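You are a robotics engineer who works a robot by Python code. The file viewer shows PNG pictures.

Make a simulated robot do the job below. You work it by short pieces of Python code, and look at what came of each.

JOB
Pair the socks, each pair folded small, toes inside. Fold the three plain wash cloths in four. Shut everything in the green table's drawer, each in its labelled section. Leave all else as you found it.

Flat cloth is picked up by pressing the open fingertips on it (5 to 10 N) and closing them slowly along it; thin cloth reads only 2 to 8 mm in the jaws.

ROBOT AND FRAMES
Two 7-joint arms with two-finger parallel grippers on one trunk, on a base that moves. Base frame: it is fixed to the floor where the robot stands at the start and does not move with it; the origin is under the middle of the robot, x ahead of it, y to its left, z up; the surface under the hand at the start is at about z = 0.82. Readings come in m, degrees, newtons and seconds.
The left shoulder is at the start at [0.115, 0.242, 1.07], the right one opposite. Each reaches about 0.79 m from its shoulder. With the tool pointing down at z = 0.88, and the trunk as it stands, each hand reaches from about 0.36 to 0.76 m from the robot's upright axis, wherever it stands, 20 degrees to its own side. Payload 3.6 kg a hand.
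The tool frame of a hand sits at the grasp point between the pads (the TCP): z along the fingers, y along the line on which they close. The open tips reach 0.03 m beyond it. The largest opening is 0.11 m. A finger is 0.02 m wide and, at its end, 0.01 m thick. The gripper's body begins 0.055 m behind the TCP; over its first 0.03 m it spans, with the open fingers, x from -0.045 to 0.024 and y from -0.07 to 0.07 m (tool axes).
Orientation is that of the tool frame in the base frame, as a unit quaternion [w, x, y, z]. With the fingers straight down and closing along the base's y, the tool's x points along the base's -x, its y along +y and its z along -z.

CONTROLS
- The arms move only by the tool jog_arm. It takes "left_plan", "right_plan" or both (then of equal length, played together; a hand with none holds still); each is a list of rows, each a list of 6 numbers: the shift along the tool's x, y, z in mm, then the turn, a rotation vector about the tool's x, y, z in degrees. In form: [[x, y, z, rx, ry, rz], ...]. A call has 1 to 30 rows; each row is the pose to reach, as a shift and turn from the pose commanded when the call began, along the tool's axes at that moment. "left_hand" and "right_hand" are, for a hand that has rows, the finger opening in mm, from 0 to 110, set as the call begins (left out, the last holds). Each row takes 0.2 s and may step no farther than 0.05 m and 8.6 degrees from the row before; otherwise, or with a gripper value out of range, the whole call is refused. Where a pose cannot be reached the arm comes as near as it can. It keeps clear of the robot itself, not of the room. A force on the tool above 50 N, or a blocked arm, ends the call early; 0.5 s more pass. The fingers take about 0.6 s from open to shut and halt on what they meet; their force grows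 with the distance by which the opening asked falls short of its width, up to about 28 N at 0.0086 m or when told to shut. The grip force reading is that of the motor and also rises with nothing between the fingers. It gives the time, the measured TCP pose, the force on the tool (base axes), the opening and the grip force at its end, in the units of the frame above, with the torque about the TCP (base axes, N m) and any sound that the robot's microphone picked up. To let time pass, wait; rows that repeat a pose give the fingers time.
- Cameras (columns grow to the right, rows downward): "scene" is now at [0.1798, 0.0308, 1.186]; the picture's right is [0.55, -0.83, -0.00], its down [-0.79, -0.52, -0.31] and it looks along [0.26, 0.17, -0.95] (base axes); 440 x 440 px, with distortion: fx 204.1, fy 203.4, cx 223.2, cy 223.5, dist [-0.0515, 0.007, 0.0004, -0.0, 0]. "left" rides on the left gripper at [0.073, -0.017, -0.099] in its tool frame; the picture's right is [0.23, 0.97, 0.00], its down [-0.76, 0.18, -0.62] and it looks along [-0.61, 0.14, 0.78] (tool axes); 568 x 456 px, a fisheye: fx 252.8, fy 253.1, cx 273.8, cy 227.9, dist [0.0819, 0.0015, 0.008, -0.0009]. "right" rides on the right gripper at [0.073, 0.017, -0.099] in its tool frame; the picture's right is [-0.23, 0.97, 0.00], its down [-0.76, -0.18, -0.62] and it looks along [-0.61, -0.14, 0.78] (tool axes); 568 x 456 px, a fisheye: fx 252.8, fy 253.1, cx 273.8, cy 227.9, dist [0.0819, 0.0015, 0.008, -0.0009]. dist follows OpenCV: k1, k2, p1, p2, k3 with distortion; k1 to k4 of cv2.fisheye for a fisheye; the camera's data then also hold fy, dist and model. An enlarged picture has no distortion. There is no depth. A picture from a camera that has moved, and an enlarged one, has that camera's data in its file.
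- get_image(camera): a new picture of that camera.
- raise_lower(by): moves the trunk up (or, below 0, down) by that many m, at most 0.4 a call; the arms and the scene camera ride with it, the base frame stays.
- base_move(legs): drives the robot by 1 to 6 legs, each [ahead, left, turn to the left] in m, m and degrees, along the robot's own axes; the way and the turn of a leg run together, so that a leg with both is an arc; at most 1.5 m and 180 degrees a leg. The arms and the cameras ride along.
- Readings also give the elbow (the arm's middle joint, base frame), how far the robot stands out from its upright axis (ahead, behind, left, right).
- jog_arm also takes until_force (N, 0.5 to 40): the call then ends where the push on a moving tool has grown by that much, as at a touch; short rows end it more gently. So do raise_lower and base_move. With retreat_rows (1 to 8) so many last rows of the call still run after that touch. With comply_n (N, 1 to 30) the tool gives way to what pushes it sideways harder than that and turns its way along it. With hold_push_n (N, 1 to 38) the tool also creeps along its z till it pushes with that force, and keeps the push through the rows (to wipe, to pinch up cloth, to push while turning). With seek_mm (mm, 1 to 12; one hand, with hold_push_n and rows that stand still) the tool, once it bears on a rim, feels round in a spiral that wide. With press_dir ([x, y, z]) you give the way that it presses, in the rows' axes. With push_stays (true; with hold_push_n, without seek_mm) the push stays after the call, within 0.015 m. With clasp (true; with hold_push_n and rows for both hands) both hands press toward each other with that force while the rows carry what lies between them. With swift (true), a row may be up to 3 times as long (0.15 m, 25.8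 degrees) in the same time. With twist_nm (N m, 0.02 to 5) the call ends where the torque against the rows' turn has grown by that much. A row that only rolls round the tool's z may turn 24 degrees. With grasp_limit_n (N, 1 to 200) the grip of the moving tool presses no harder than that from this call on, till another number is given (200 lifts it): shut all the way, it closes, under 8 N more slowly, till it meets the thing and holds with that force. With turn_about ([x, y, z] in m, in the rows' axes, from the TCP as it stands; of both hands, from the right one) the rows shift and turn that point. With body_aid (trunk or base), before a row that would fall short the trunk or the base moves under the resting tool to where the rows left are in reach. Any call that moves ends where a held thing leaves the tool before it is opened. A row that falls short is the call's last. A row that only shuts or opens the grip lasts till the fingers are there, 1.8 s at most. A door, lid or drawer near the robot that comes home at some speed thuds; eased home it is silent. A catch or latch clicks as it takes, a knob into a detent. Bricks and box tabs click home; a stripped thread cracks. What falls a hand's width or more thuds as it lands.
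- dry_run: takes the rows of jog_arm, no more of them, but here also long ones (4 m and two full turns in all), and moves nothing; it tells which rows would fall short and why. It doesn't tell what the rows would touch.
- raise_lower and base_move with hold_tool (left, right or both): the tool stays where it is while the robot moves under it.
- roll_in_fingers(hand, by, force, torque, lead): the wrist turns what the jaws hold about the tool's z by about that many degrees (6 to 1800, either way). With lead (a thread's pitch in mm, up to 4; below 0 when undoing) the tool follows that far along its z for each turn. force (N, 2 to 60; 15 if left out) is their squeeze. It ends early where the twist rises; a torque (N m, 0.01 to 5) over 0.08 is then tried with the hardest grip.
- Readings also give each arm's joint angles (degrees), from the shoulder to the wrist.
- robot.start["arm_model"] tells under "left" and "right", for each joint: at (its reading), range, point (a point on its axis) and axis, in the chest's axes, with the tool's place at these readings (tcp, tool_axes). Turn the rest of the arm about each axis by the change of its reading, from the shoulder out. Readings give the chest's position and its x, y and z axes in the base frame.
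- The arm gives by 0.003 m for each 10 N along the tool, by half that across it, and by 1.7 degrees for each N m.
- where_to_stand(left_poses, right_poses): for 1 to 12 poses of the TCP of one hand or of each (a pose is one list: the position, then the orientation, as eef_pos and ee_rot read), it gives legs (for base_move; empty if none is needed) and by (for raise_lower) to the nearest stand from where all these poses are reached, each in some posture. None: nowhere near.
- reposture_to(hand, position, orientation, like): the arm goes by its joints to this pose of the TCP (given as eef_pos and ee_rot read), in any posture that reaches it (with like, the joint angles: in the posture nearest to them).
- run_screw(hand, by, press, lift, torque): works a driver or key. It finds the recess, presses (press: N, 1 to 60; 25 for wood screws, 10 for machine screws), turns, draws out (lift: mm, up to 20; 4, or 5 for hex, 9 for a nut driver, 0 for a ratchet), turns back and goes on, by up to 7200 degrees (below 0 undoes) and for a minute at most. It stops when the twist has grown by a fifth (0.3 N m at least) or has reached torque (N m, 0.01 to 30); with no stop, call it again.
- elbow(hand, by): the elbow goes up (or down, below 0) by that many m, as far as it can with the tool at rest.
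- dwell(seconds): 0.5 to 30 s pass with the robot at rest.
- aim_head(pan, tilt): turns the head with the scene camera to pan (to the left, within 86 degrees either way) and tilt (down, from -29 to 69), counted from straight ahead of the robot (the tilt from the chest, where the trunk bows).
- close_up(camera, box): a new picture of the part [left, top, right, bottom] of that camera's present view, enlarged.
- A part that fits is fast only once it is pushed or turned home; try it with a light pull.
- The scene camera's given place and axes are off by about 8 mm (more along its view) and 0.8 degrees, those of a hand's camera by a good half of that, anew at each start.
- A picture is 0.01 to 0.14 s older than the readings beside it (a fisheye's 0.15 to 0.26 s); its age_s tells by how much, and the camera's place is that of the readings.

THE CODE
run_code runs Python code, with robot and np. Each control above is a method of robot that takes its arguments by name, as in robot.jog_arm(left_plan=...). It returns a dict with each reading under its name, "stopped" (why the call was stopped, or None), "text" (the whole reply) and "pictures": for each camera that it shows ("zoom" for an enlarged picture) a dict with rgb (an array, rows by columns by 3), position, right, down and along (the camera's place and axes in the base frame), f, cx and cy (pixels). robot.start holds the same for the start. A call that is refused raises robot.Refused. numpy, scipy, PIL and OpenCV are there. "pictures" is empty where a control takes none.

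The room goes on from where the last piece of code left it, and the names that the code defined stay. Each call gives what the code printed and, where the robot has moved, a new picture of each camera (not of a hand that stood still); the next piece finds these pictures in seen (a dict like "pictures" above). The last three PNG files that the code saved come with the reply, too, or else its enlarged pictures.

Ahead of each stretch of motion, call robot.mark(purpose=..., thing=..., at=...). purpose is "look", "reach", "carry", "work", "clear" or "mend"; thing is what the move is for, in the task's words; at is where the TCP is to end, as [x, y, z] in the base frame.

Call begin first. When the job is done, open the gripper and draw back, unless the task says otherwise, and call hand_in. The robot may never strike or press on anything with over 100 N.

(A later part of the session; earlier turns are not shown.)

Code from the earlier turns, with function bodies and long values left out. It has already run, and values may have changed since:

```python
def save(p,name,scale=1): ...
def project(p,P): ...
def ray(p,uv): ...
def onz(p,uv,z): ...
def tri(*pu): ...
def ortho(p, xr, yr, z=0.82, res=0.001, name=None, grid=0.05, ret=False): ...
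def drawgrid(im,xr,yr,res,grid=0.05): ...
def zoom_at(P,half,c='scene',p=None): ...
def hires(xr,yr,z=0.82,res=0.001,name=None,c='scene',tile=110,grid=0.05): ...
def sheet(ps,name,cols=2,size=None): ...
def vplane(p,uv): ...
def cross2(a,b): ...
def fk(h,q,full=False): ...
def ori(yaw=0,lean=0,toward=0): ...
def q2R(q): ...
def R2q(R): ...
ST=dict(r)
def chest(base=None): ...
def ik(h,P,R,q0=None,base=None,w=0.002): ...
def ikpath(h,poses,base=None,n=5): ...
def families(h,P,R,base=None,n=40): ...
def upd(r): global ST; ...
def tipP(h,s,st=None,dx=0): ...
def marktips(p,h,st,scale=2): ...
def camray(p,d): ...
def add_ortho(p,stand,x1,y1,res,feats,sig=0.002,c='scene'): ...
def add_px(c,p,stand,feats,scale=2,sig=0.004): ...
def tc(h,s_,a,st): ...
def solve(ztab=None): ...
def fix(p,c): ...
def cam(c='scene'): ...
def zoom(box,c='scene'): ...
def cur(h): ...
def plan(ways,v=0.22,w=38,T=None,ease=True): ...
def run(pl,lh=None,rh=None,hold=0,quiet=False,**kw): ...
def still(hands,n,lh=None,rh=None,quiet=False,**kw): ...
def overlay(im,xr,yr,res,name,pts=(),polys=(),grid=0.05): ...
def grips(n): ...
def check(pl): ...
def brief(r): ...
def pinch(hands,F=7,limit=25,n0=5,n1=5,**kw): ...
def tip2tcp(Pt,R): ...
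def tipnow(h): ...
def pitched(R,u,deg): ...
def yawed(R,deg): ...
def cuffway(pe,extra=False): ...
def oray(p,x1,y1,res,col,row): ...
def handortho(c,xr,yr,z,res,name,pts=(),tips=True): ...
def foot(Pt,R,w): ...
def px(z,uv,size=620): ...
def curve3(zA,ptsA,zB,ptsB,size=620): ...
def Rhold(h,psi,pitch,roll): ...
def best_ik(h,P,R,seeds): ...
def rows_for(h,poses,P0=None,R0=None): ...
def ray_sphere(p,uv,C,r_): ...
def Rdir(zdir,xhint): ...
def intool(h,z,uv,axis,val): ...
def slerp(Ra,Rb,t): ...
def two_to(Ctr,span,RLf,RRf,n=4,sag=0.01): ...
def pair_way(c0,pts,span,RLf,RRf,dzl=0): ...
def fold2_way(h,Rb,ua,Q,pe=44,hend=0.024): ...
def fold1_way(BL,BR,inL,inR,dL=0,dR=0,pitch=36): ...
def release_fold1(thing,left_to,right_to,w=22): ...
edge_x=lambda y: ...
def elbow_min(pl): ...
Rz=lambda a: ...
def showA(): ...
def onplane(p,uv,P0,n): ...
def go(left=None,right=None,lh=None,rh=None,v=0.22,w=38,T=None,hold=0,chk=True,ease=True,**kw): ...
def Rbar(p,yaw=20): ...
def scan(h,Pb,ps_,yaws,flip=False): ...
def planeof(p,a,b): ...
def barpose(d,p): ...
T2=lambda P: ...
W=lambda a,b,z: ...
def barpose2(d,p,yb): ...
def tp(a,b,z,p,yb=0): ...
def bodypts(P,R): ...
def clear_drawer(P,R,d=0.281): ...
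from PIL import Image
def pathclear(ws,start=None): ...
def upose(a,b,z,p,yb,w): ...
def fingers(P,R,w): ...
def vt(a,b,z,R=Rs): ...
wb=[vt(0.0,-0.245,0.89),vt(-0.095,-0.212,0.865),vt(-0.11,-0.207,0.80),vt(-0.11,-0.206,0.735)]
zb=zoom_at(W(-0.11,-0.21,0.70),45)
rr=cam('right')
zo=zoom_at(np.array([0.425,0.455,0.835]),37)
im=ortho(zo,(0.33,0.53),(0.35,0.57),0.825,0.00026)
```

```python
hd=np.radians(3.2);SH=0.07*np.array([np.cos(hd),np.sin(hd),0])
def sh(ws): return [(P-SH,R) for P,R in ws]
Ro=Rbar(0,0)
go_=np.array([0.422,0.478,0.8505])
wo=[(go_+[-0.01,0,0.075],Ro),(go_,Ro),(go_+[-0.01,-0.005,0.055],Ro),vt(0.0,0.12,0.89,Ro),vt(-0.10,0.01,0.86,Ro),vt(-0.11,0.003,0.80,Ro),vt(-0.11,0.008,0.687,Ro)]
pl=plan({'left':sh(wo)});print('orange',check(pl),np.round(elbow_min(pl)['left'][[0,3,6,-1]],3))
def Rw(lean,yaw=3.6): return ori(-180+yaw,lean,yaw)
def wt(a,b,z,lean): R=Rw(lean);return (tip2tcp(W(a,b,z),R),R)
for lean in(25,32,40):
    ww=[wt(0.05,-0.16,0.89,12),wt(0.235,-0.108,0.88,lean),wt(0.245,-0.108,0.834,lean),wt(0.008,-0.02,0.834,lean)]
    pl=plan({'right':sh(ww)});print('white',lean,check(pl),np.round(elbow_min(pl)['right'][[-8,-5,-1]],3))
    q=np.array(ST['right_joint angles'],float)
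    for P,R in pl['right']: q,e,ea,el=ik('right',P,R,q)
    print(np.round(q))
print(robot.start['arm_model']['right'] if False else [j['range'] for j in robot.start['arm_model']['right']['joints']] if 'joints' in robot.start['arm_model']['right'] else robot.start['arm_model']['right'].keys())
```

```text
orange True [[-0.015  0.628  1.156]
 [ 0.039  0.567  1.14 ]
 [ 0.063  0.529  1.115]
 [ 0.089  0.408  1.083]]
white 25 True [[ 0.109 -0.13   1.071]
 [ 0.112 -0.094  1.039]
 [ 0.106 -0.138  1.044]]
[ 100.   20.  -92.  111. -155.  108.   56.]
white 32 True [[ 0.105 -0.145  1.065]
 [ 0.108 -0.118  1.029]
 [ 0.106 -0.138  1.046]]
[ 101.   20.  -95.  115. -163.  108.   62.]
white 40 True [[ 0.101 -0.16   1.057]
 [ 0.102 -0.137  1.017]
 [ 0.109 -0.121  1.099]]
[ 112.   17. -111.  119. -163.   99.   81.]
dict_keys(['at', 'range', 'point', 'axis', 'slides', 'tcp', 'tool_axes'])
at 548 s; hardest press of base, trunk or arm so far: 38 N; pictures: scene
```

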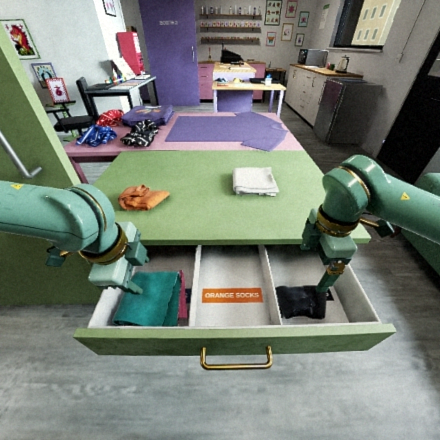

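```python
preL=(go_+[-0.004,0,0.078],Ro);preR=wt(0.238,-0.108,0.872,25)
robot.mark(purpose='reach',thing='orange socks and white wash cloth',at=[float(x) for x in go_])
r=go(left=[vt(-0.06,0.225,0.89,Rbar(7,-2))]+sh([preL]),right=[(tip2tcp(W(-0.04,-0.18,0.885),ori(-245,6,3.6)),ori(-245,6,3.6))]+sh([preR]),lh=110,rh=56,v=0.22,w=40)
r=upd(robot.base_move(legs=[[0.07,0,0]]));brief(r);print(ST['robot x, y, heading'])
l=cam('left');Image.fromarray(l['rgb']).resize((1136,912),Image.LANCZOS).save('l.png')
im=ortho(l,(0.33,0.53),(0.35,0.57),0.83,0.00026)
overlay(im,(0.33,0.53),(0.35,0.57),0.00026,'o.png',pts=[go_+Ro[:,1]*s for s in(-0.055,0,0.055)],grid=0.02)
```

```text
t=551.4 
 L P[0.348, 0.4739, 0.9285] F[-0.1, -0.3, 0.0] w0.1100 g0.0 q[118, 23, -114, 45, 144, -104, -39] el[0.06, 0.52, 1.13]
 R P[0.4314, 0.0832, 0.8985] F[0.3, 0.3, -0.2] w0.0561 g0.2 q[103, 11, -84, 49, -136, 86, 14] el[0.11, -0.09, 1.06]
 hardest press of base, trunk or arm so far: 38 N
t=553.3 
 L P[0.4162, 0.4764, 0.9281] F[0.0, 0.2, 0.0] w0.1100 g0.1 q[119, 24, -114, 45, 144, -104, -39] el[0.13, 0.53, 1.13]
 R P[0.4995, 0.0856, 0.8983] F[0.7, 0.4, -0.5] w0.0561 g0.0 q[103, 11, -84, 49, -136, 86, 14] el[0.18, -0.09, 1.06]
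 hardest press of base, trunk or arm so far: 38 N
[-0.2578, 0.1647, 3.1]
at 553 s; hardest press of base, trunk or arm so far: 38 N; pictures: scene, right, left, l.png, o.png
```

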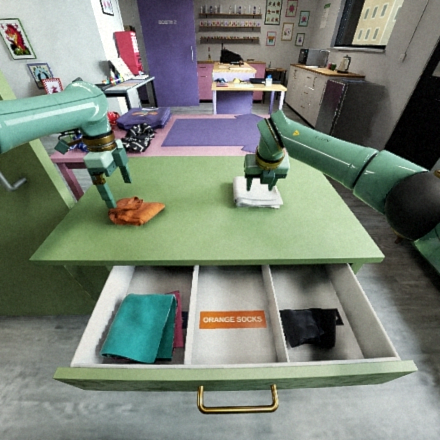

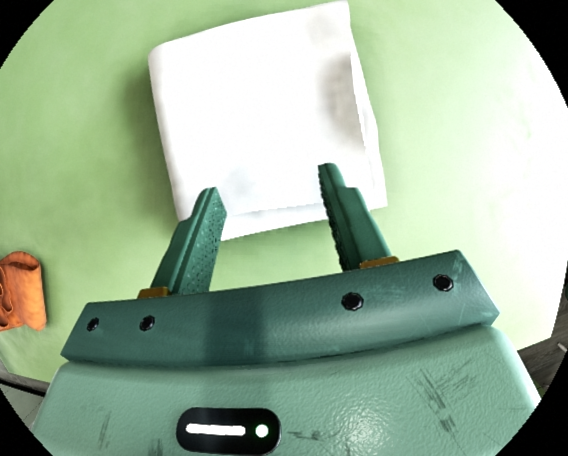

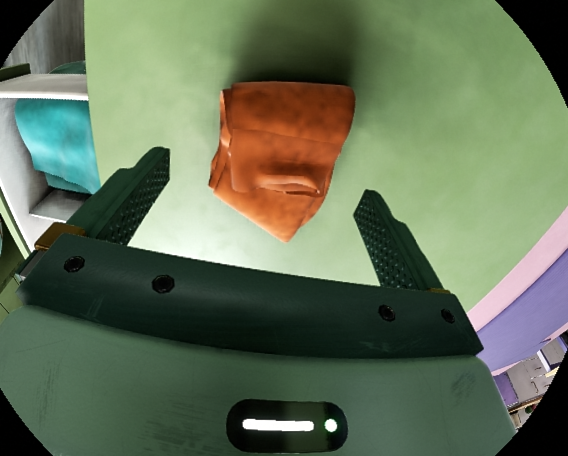

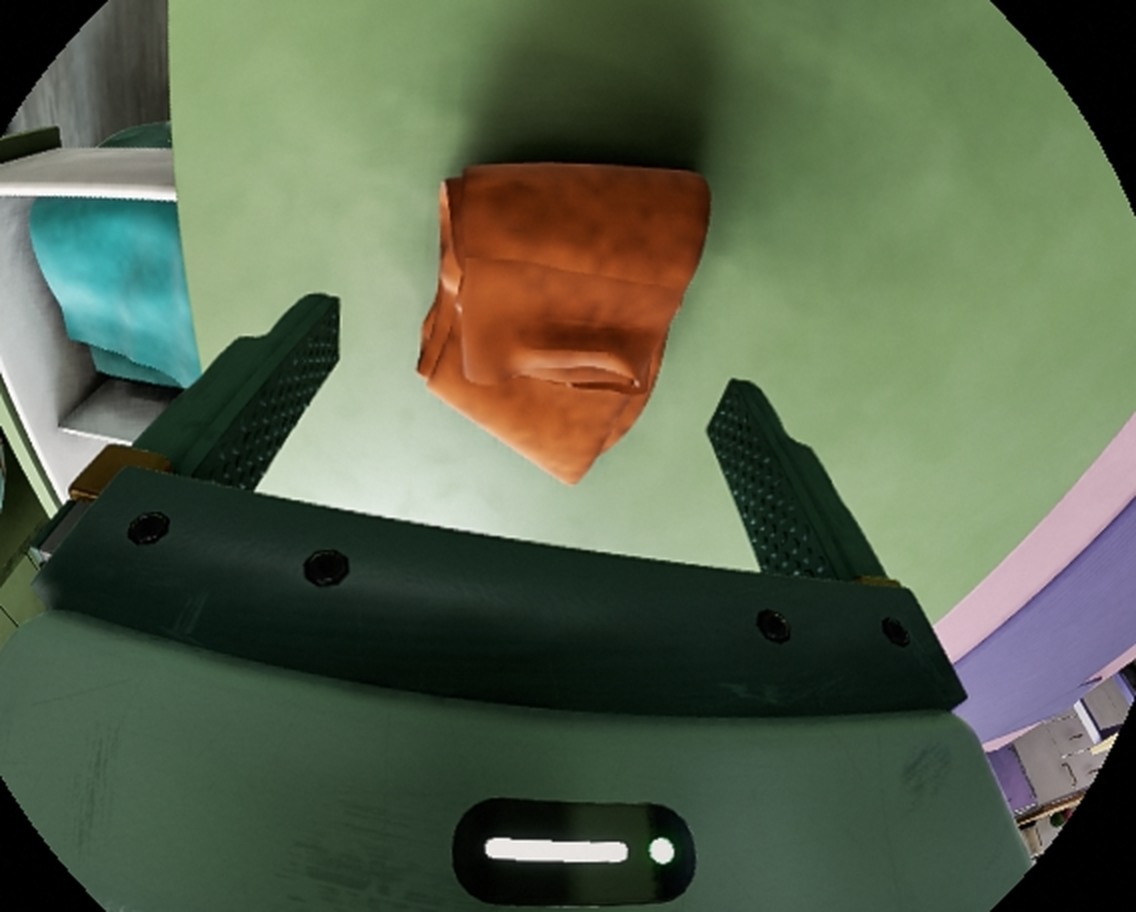

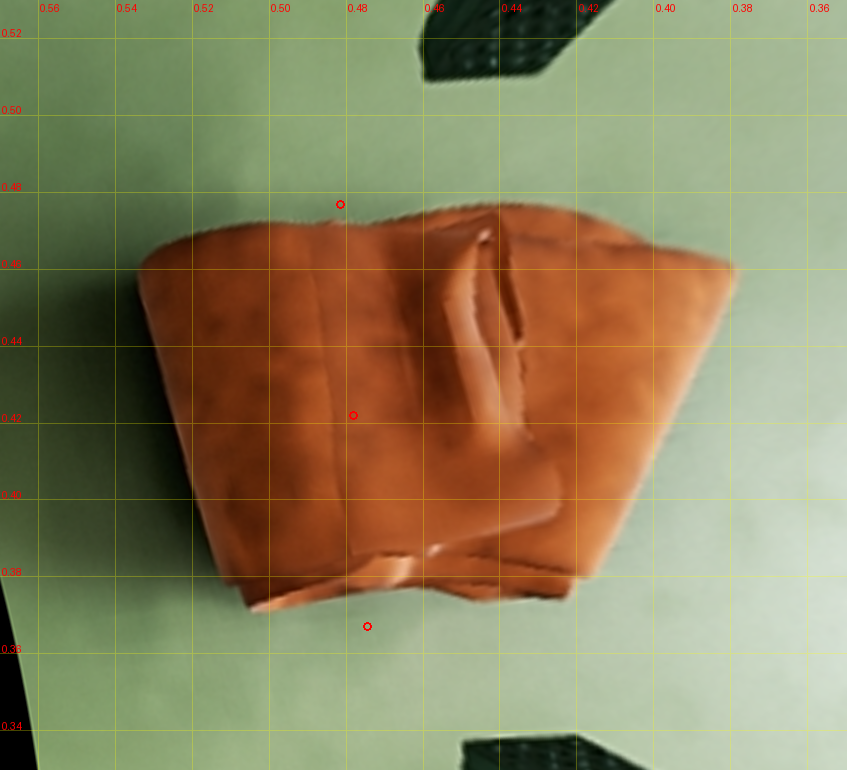

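```python
go_=np.array([0.4235,0.480,0.8505])
robot.mark(purpose='reach',thing='orange socks',at=[float(x) for x in go_])
r=go(left=[(go_+[0,0,0.05],Ro),(go_,Ro)],v=0.09,w=20)
r=still(['left'],1,lh=25,grasp_limit_n=12)
zo=zoom_at(np.array([0.425,0.46,0.845]),40);Image.fromarray(zo['rgb']).resize((880,880),Image.LANCZOS).save('z.png')
l=cam('left');Image.fromarray(l['rgb']).resize((1136,912),Image.LANCZOS).save('l.png')
```

```text
t=555.1 
 L P[0.4229, 0.4806, 0.8512] F[-0.2, -0.6, -0.3] w0.1100 g0.0 q[108, 22, -109, 41, 135, -97, -43] el[0.14, 0.52, 1.08]
 R P[0.4987, 0.0857, 0.8986] F[0.2, 0.3, -0.4] w0.0561 g0.1 q[103, 11, -84, 49, -136, 86, 14] el[0.18, -0.09, 1.06]
 hardest press of base, trunk or arm so far: 38 N
t=560.4 
 L P[0.4228, 0.4801, 0.8515] F[0.0, 0.3, 0.9] w0.0252 g3.7 q[108, 22, -108, 41, 135, -97, -43] el[0.14, 0.52, 1.08]
 R P[0.4987, 0.0856, 0.8986] F[0.2, 0.4, -0.3] w0.0561 g0.0 q[103, 11, -84, 49, -136, 86, 14] el[0.18, -0.09, 1.06]
 STOPPED: stopped in row 1 (left hand): the held thing left the tool; the commanded pose is now the measured one
 hardest press of base, trunk or arm so far: 38 N | stopped in row 1 (left hand): the held thing left the tool; the commanded pose is now the measured one
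at 560 s; hardest press of base, trunk or arm so far: 38 N; pictures: scene, left, z.png, l.png
```

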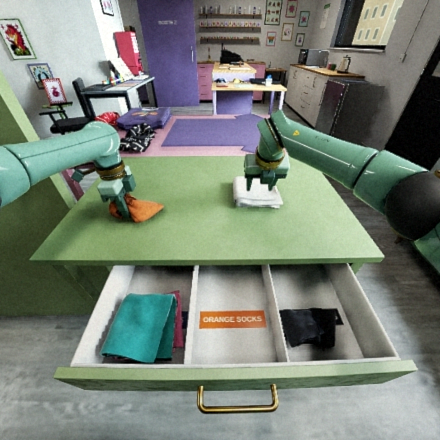

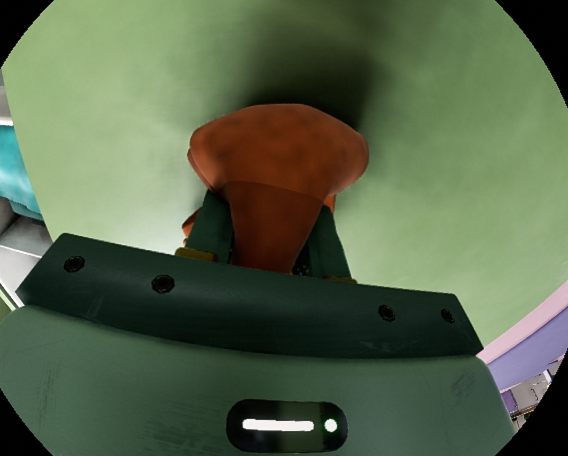

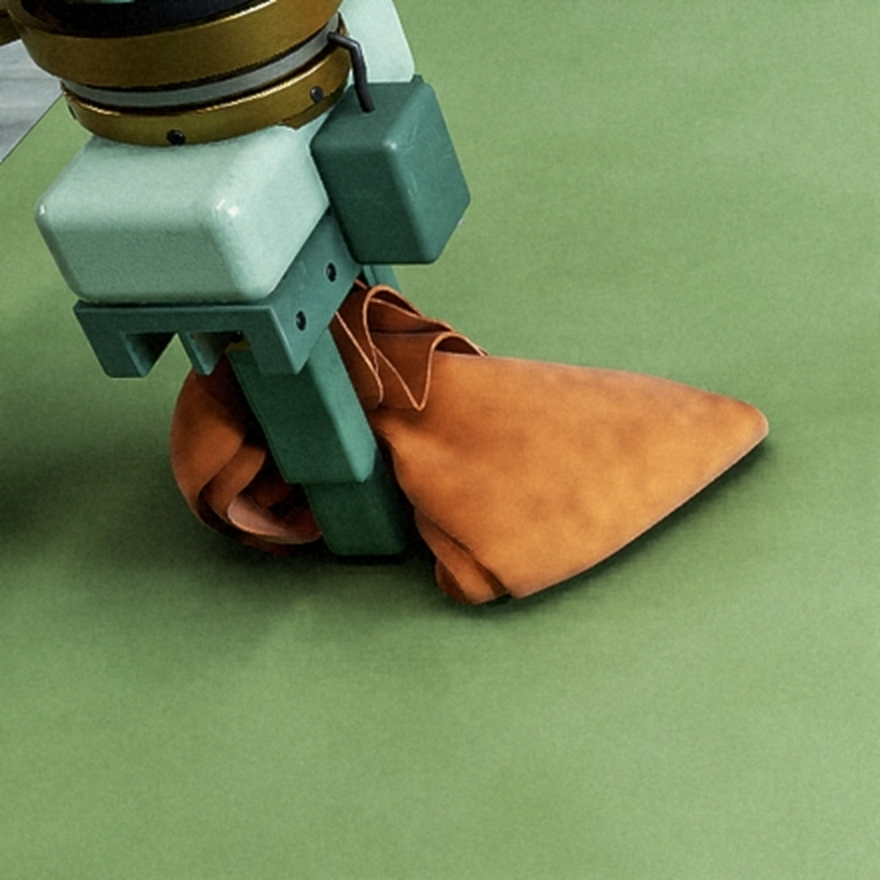

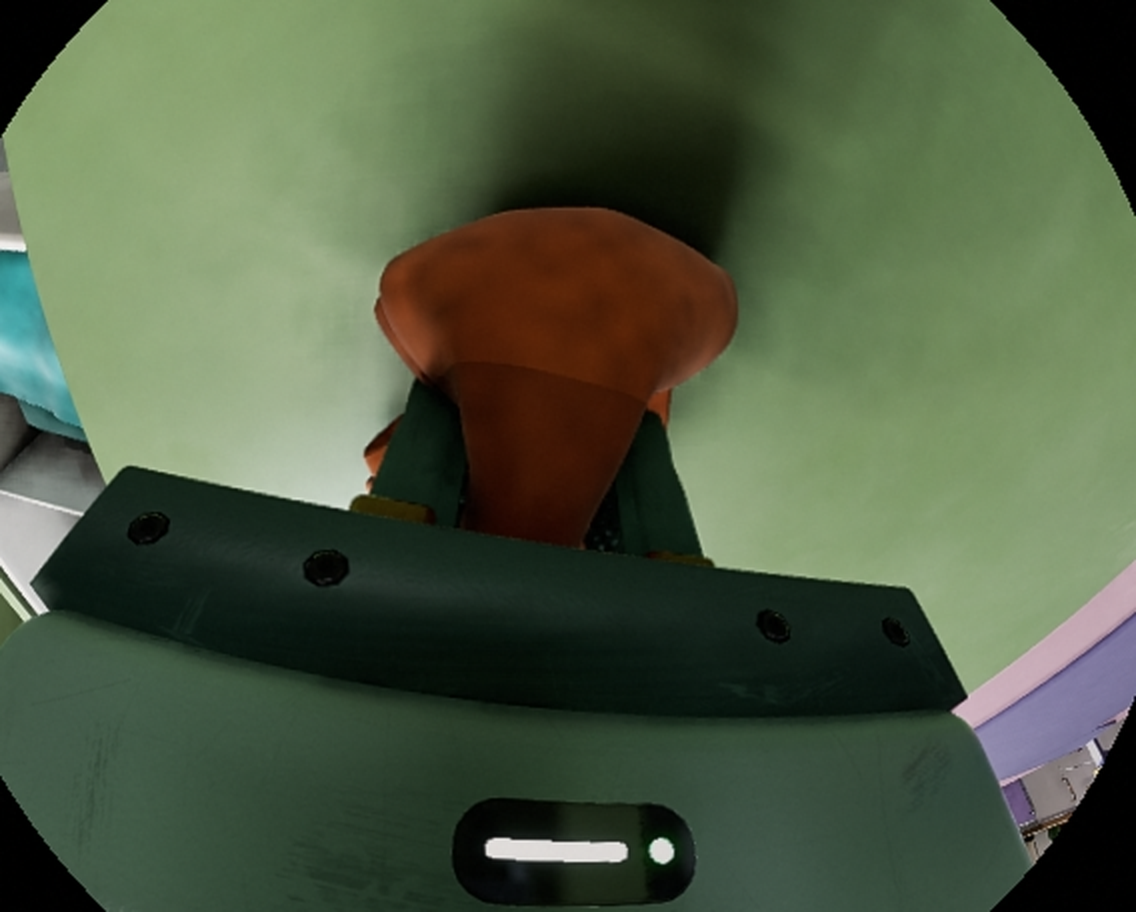

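```python
DRX=0.03
robot.mark(purpose='carry',thing='orange socks',at=[float(x) for x in vt(-0.11,0.013,0.687,Ro)[0]])
still(['left'],1,lh=17,grasp_limit_n=12)
wo=[(go_+[-0.006,-0.003,0.05],Ro),vt(0.06,0.20,0.90,Ro),vt(-0.085,0.03,0.885,Ro),vt(-0.11,0.0,0.83,Ro),vt(-0.11,-0.002,0.755,Ro)]
print(pathclear(wo,cur('left')))
r=go(left=wo,v=0.16,w=25)
zo=zoom_at(W(-0.11,-0.01,0.73),65);Image.fromarray(zo['rgb']).resize((880,880),Image.LANCZOS).save('z.png')
l=cam('left');Image.fromarray(l['rgb']).resize((1136,912),Image.LANCZOS).save('l.png')
```

```text
t=561.1 
 L P[0.4228, 0.4802, 0.852] F[0.4, -0.4, 1.0] w0.0197 g7.4 q[108, 22, -108, 41, 135, -97, -43] el[0.14, 0.52, 1.08]
 R P[0.4986, 0.0857, 0.8987] F[0.1, 0.5, -0.2] w0.0561 g0.1 q[103, 11, -84, 49, -136, 86, 14] el[0.18, -0.09, 1.06]
 hardest press of base, trunk or arm so far: 38 N
[np.float64(0.09), np.float64(0.139), np.float64(0.155), np.float64(0.175), np.float64(0.096)]
t=565.3 
 L P[0.1609, 0.1713, 0.7843] F[-0.5, 0.2, -0.6] w0.0197 g8.0 q[115, 4, -118, 106, 113, -72, 29] el[0.15, 0.43, 1.11]
 R P[0.4988, 0.0856, 0.8986] F[0.1, 0.4, -0.5] w0.0561 g0.0 q[103, 11, -84, 49, -136, 86, 14] el[0.18, -0.09, 1.06]
 hardest press of base, trunk or arm so far: 38 N
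at 566 s; hardest press of base, trunk or arm so far: 38 N; pictures: scene, left, z.png, l.png
```

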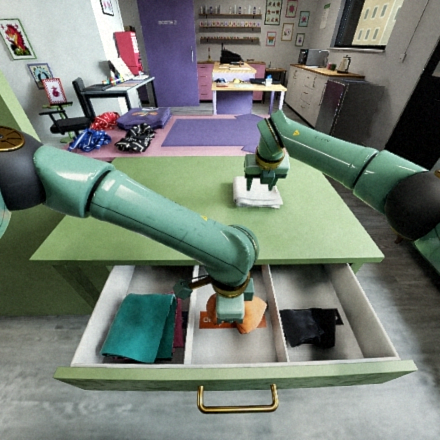

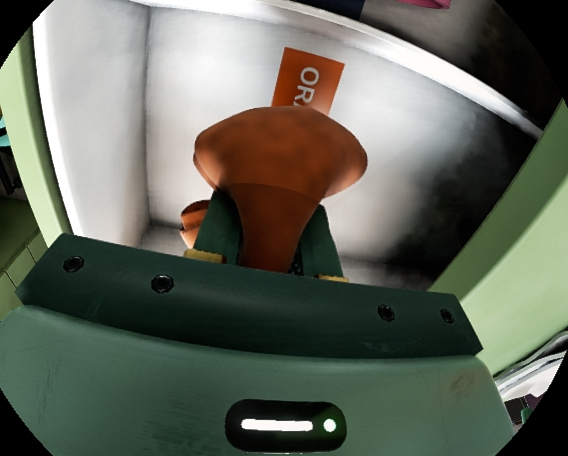

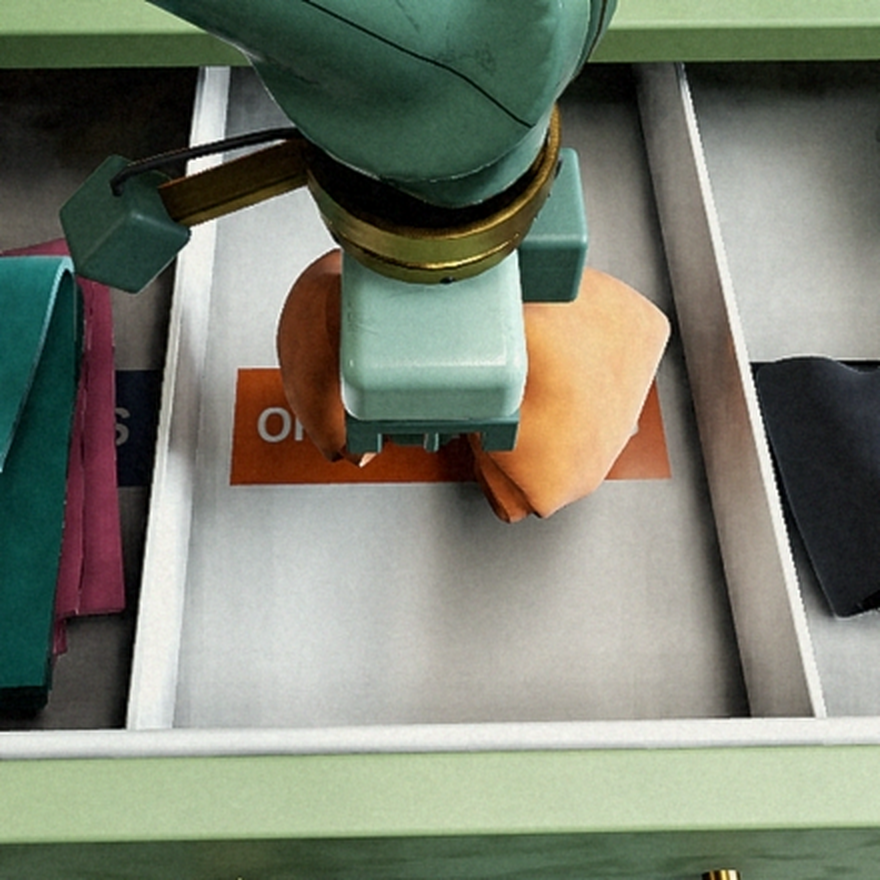

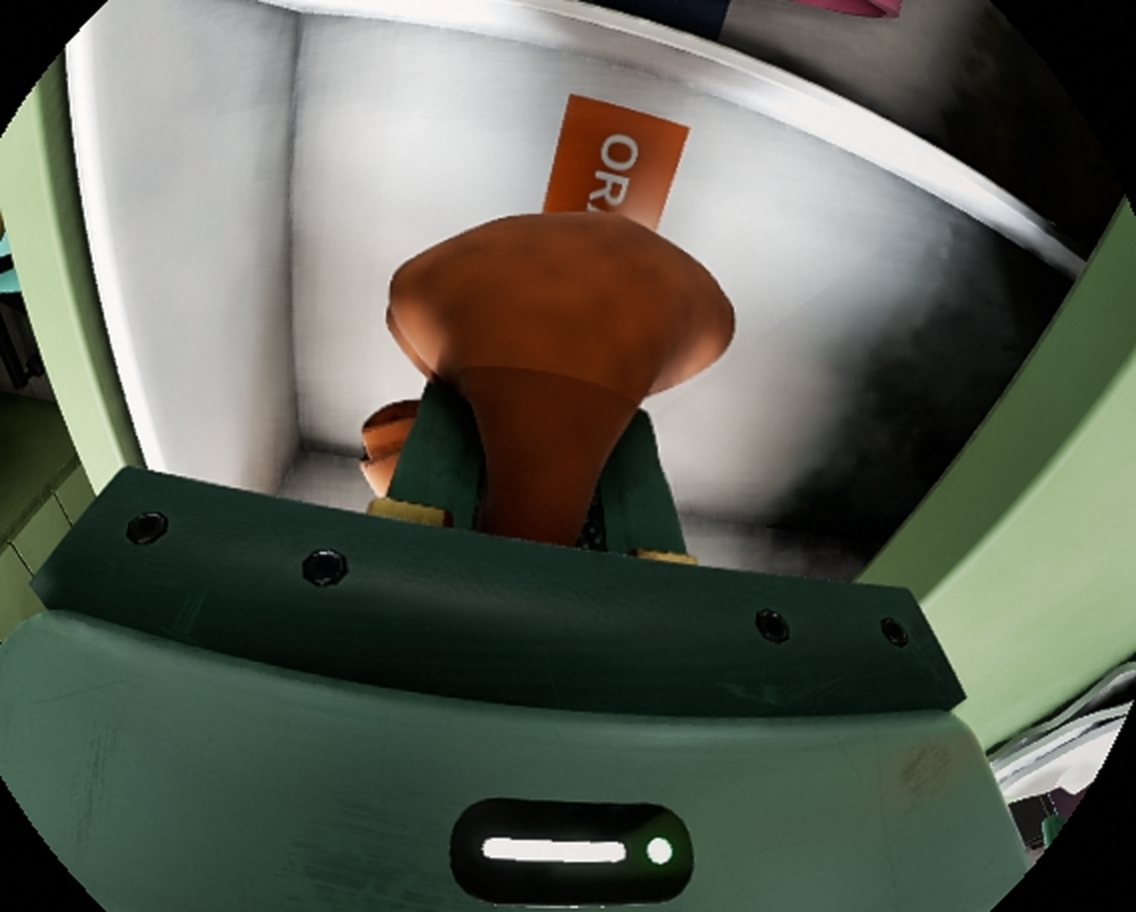

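```python
r=go(left=[vt(-0.11,0.0,0.72,Ro),vt(-0.11,0.013,0.688,Ro)],v=0.07,w=25)
robot.mark(purpose='clear',thing='orange socks',at=[float(x) for x in vt(-0.11,0.03,0.83,Ro)[0]])
still(['left'],1,lh=108,quiet=True)
r=go(left=[vt(-0.11,0.013,0.76,Ro),vt(-0.115,0.06,0.835,Rbar(5,-2))],v=0.14,w=25)
zo=zoom_at(W(-0.11,-0.01,0.70),50);Image.fromarray(zo['rgb']).resize((880,880),Image.LANCZOS).save('z.png')
l=cam('left');Image.fromarray(l['rgb']).resize((1136,912),Image.LANCZOS).save('l.png')
```

```text
t=567.3 
 L P[0.1598, 0.1863, 0.7174] F[0.1, 0.2, -0.3] w0.0197 g7.1 q[107, 4, -124, 102, 102, -66, 28] el[0.16, 0.43, 1.07]
 R P[0.4987, 0.0855, 0.8986] F[0.6, 0.5, -0.3] w0.0561 g0.0 q[103, 11, -84, 49, -136, 86, 14] el[0.18, -0.08, 1.06]
 hardest press of base, trunk or arm so far: 38 N
t=570.3 
 L P[0.1484, 0.2347, 0.8643] F[-0.5, 0.0, -0.5] w0.1079 g0.1 q[128, 18, -116, 123, 114, -73, 32] el[0.12, 0.5, 1.18]
 R P[0.4985, 0.0857, 0.8987] F[0.4, 0.5, -0.4] w0.0561 g0.0 q[103, 11, -84, 49, -136, 86, 14] el[0.18, -0.08, 1.06]
 hardest press of base, trunk or arm so far: 38 N
at 570 s; hardest press of base, trunk or arm so far: 38 N; pictures: scene, left, z.png, l.png
```

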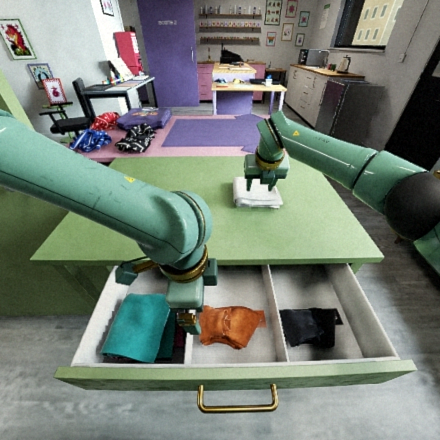

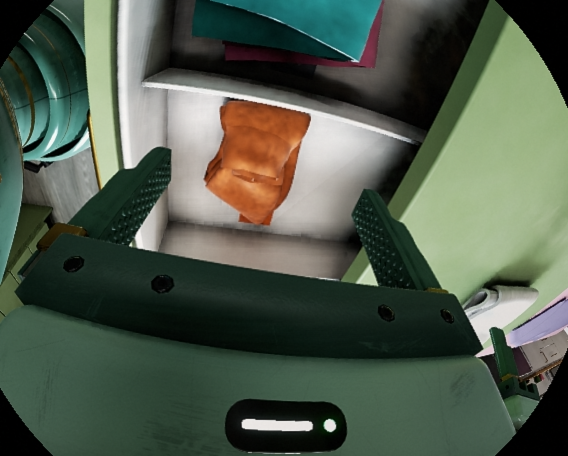

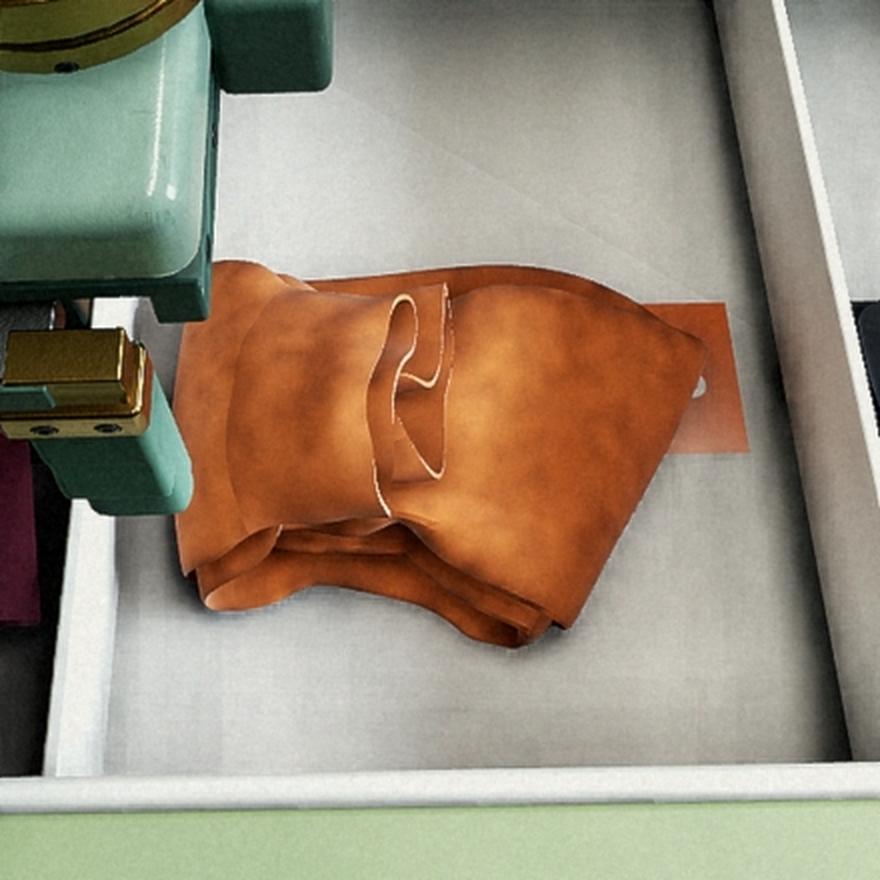

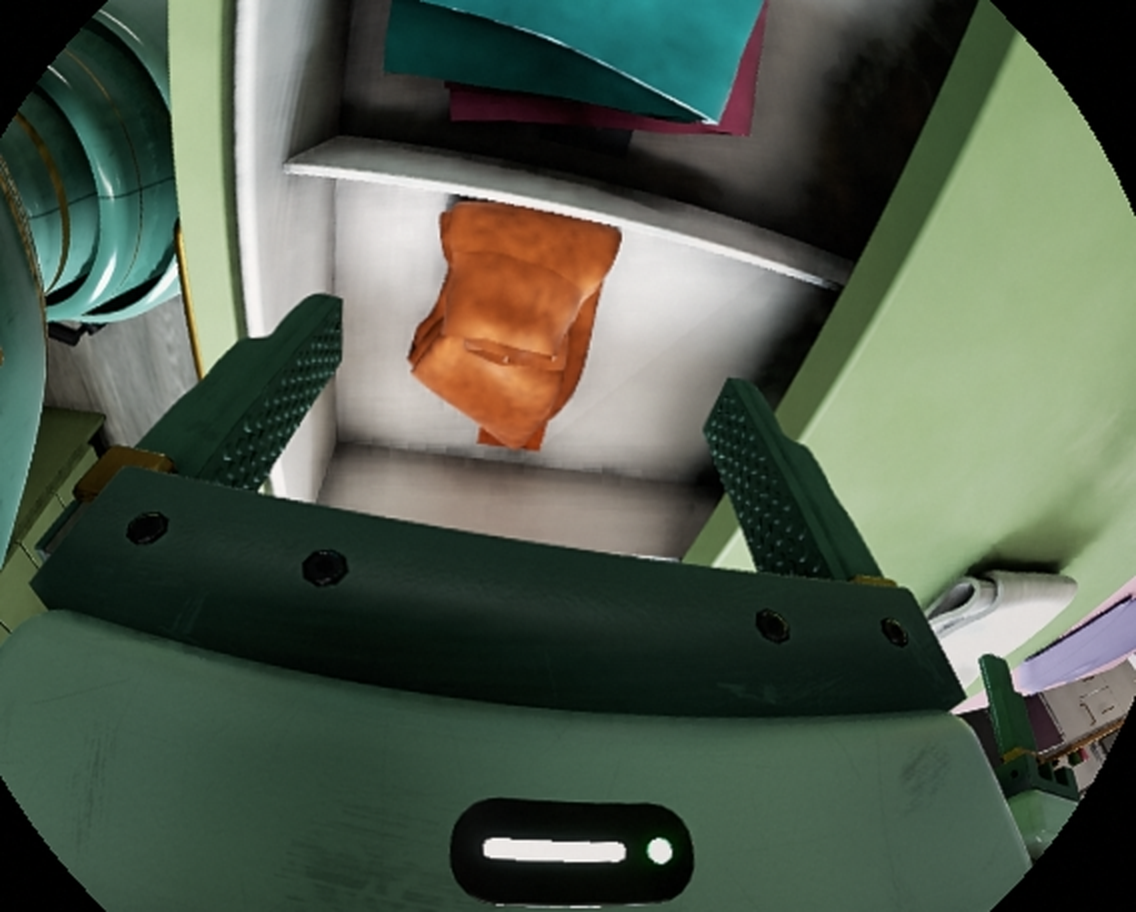

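```python
rr=cam('right')
im=ortho(rr,(0.45,0.67),(-0.02,0.20),0.835,0.00028)
im=(255*(im/255.)**2.2).astype(np.uint8)
overlay(im,(0.45,0.67),(-0.02,0.20),0.00028,'o.png',pts=[W(0.25,-0.108+s,0.835) for s in(-0.033,0.033)],grid=0.02)
zw=zoom_at(np.array([0.52,0.09,0.83]),40);Image.fromarray(zw['rgb']).resize((880,880),Image.LANCZOS).save('w.png')
print(T2(tipnow('right')))
```

```text
[ 0.2346 -0.109   0.8715]
at 570 s; hardest press of base, trunk or arm so far: 38 N; pictures: o.png, w.png
```

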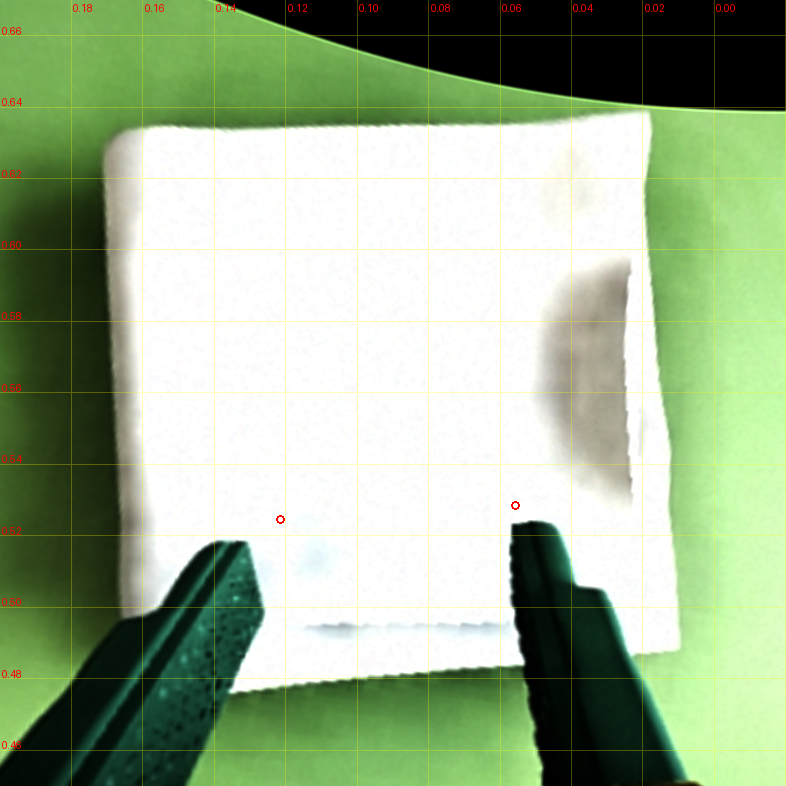

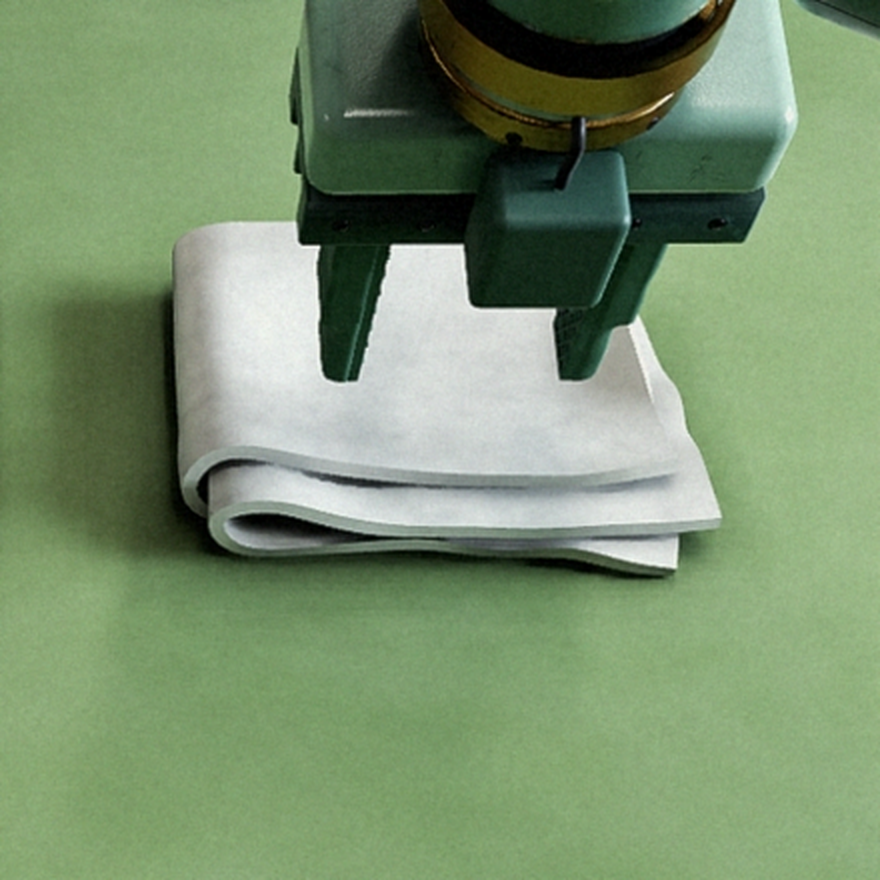

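```python
robot.mark(purpose='reach',thing='white wash cloth',at=[float(x) for x in wt(0.262,-0.108,0.837,25)[0]])
r=go(right=[wt(0.258,-0.108,0.856,25)],v=0.08,quiet=True)
r=go(right=[wt(0.262,-0.108,0.828,25)],v=0.03,ease=False,until_force=2.5)
t0=T2(tipnow('right'));print(t0)
robot.mark(purpose='carry',thing='white wash cloth',at=[float(x) for x in wt(0.015,-0.035,t0[2],20)[0]])
r=upd(robot.base_move(legs=[[-0.07,0,0]]));brief(r);print(ST['robot x, y, heading'],T2(tipnow('right')))
zw=zoom_at(np.array([0.46,0.09,0.83]),45);Image.fromarray(zw['rgb']).resize((880,880),Image.LANCZOS).save('w.png')
```

```text
t=573.2 
 L P[0.1483, 0.2343, 0.864] F[0.0, 0.2, -0.5] w0.1079 g0.1 q[128, 18, -116, 123, 114, -73, 31] el[0.13, 0.5, 1.18]
 R P[0.5249, 0.0889, 0.8653] F[-0.1, -0.4, 1.6] w0.0559 g0.0 q[100, 0, -82, 26, -132, 78, 5] el[0.18, -0.03, 1.05]
 STOPPED: stopped in row 5 (right hand): the force on the tool changed by as much as was asked; the commanded pose now lies on the row's line, as far along as the tool got
 hardest press of base, trunk or arm so far: 38 N | stopped in row 5 (right hand): the force on the tool changed by as much as was asked; the commanded pose now lies on the row's line, as far along as the tool got
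[ 0.2612 -0.1075  0.8381]
t=577.6 
 L P[0.0762, 0.2308, 0.8643] F[0.0, -0.4, -0.4] w0.1079 g0.1 q[128, 18, -116, 123, 114, -73, 31] el[0.05, 0.5, 1.18]
 R P[0.4528, 0.0854, 0.8656] F[1.3, 0.2, 1.6] w0.0559 g0.0 q[100, 0, -82, 26, -132, 78, 6] el[0.11, -0.03, 1.05]
 hardest press of base, trunk or arm so far: 38 N
[-0.3285, 0.1596, 2.8] [ 0.1891 -0.1065  0.8385]
at 578 s; hardest press of base, trunk or arm so far: 38 N; pictures: scene, right, left, w.png
```

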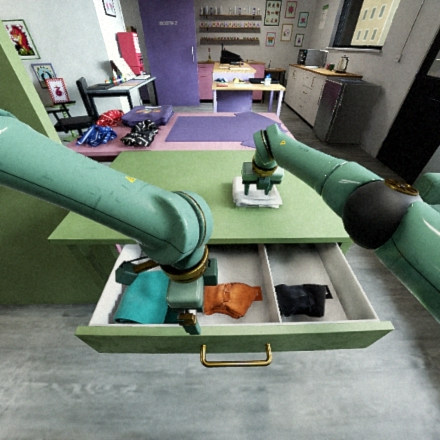

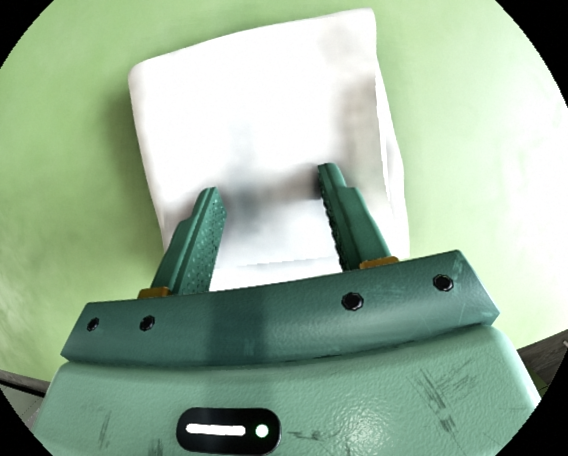

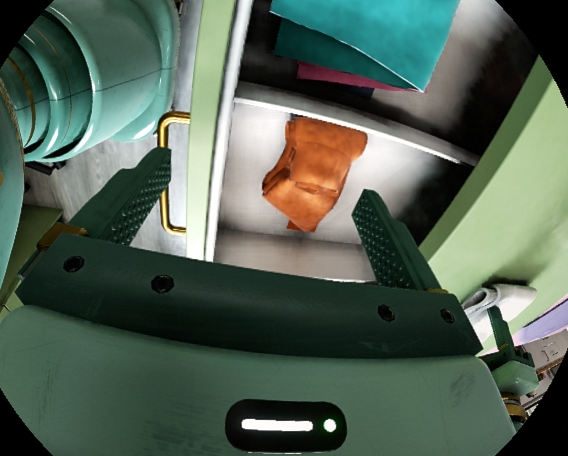

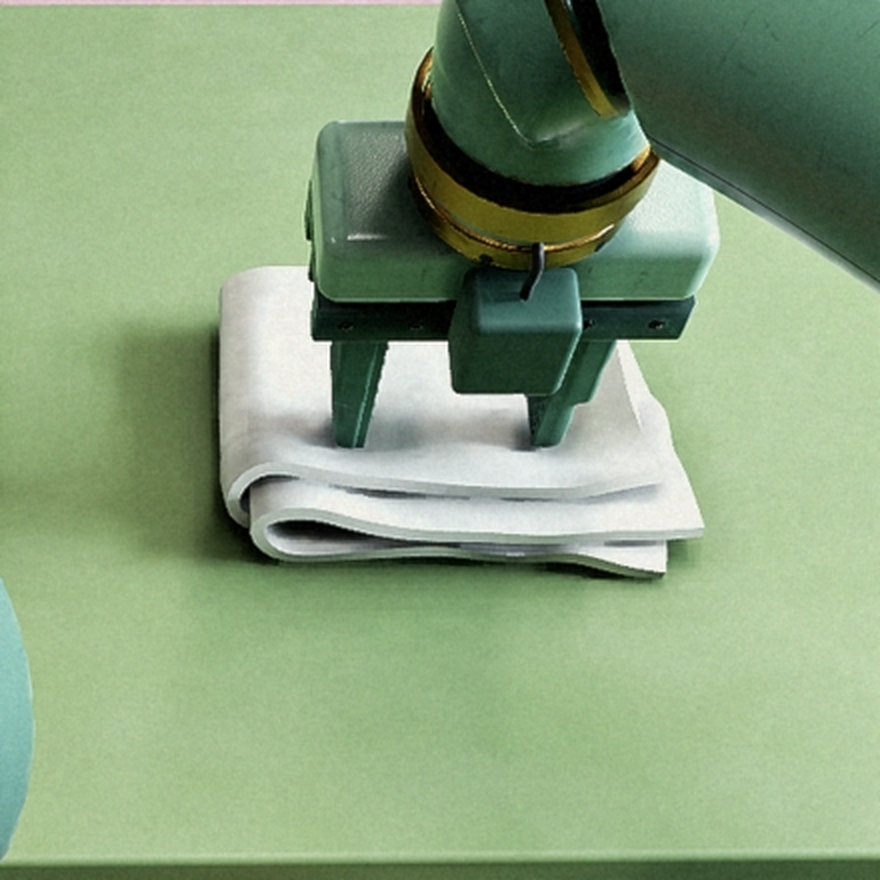

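```python
r=go(right=[wt(0.016,-0.035,0.8378,25)],v=0.10,hold_push_n=3)
print(T2(tipnow('right')))
zw=zoom_at(W(0.03,-0.035,0.83),55);Image.fromarray(zw['rgb']).resize((880,880),Image.LANCZOS).save('w.png')
l=cam('left');Image.fromarray(l['rgb']).resize((1136,912),Image.LANCZOS).save('l.png')
```

```text
t=580.2 
 L P[0.0758, 0.2307, 0.8642] F[-0.3, 0.1, -0.1] w0.1079 g0.0 q[128, 18, -116, 123, 114, -73, 31] el[0.05, 0.5, 1.18]
 R P[0.2872, 0.1461, 0.8595] F[8.2, -2.5, 25.2] w0.0556 g0.1 q[100, 19, -92, 91, -149, 95, 46] el[0.1, -0.13, 1.05]
 hardest press of base, trunk or arm so far: 38 N
[ 0.0283 -0.0356  0.8327]
at 580 s; hardest press of base, trunk or arm so far: 38 N; pictures: scene, right, w.png, l.png
```

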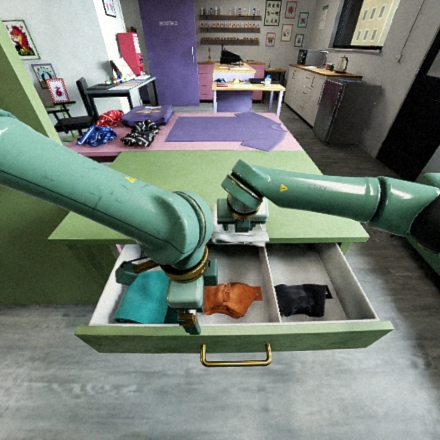

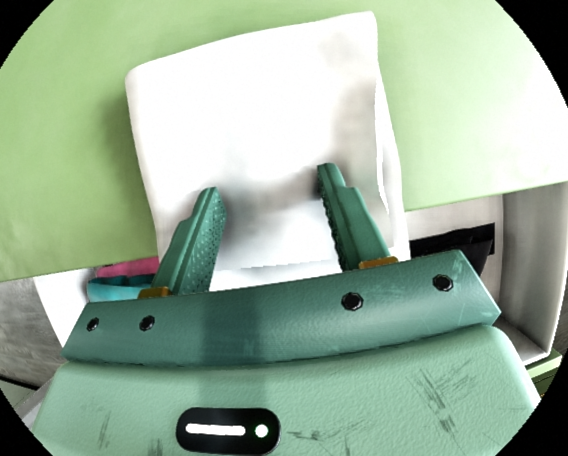

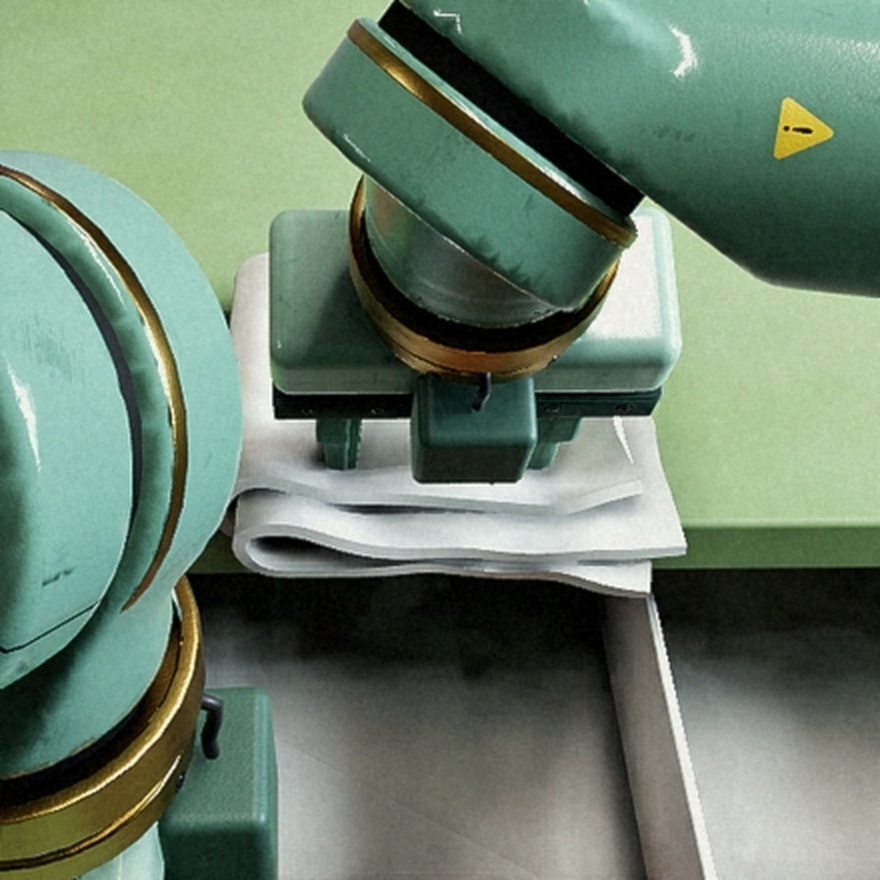

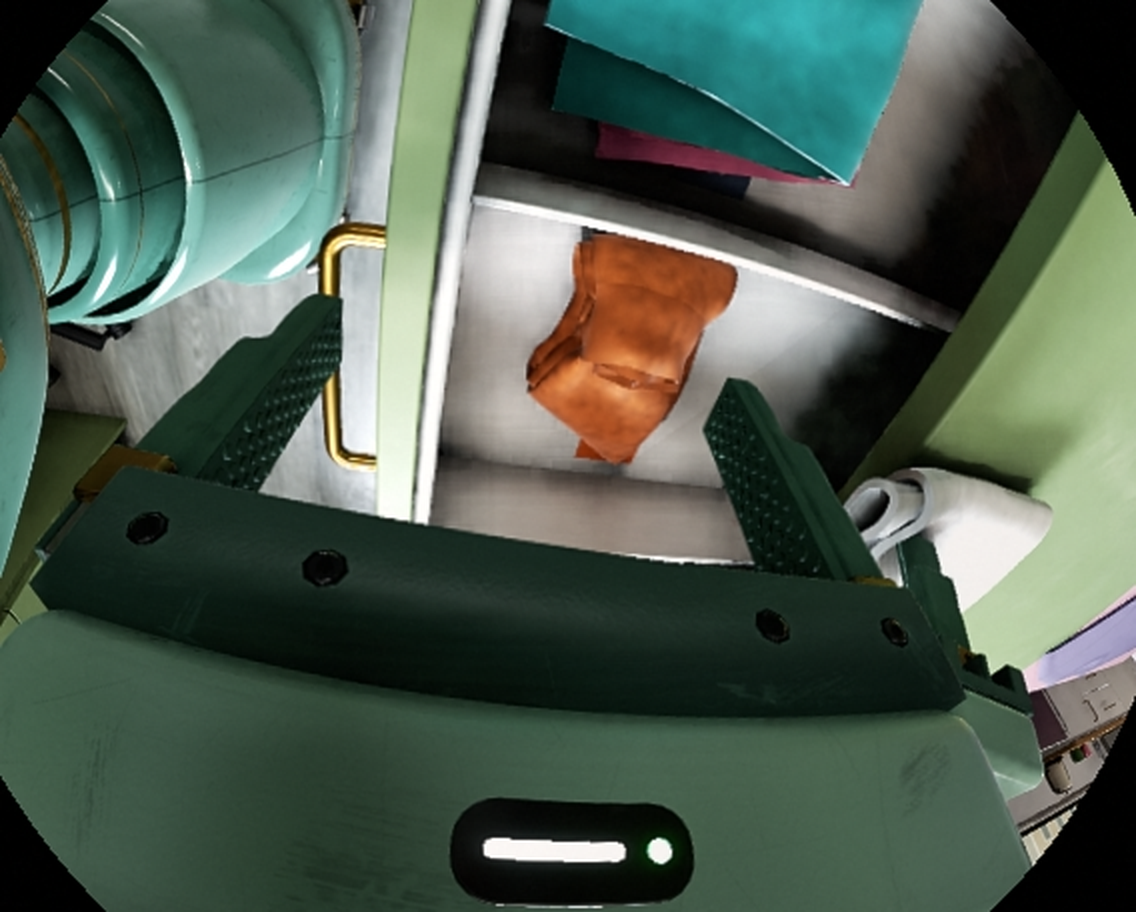

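```python
for n,uv,zz in[('top outer',(450,499),0.837),('inner top',(450,548),0.830),('inner bottom',(450,574),0.82),('edge',(800,522),0.817),('NR',(686,549),0.83),('spine',(234,545),0.832),('spine outer',(222,520),0.832)]:
    print(n,T2(onz(zw,px(zw,uv,880),zz)[0]))
```

```text
top outer [-0.0063 -0.0358  0.837 ]
inner top [-0.0218 -0.0351  0.83  ]
inner bottom [-0.0242 -0.0355  0.82  ]
edge [ 0.0013 -0.1578  0.817 ]
NR [-0.0229 -0.1122  0.83  ]
spine [-0.0217  0.0353  0.832 ]
spine outer [-0.0104  0.0396  0.832 ]
at 580 s; hardest press of base, trunk or arm so far: 38 N; pictures: none, as the robot has not moved
```

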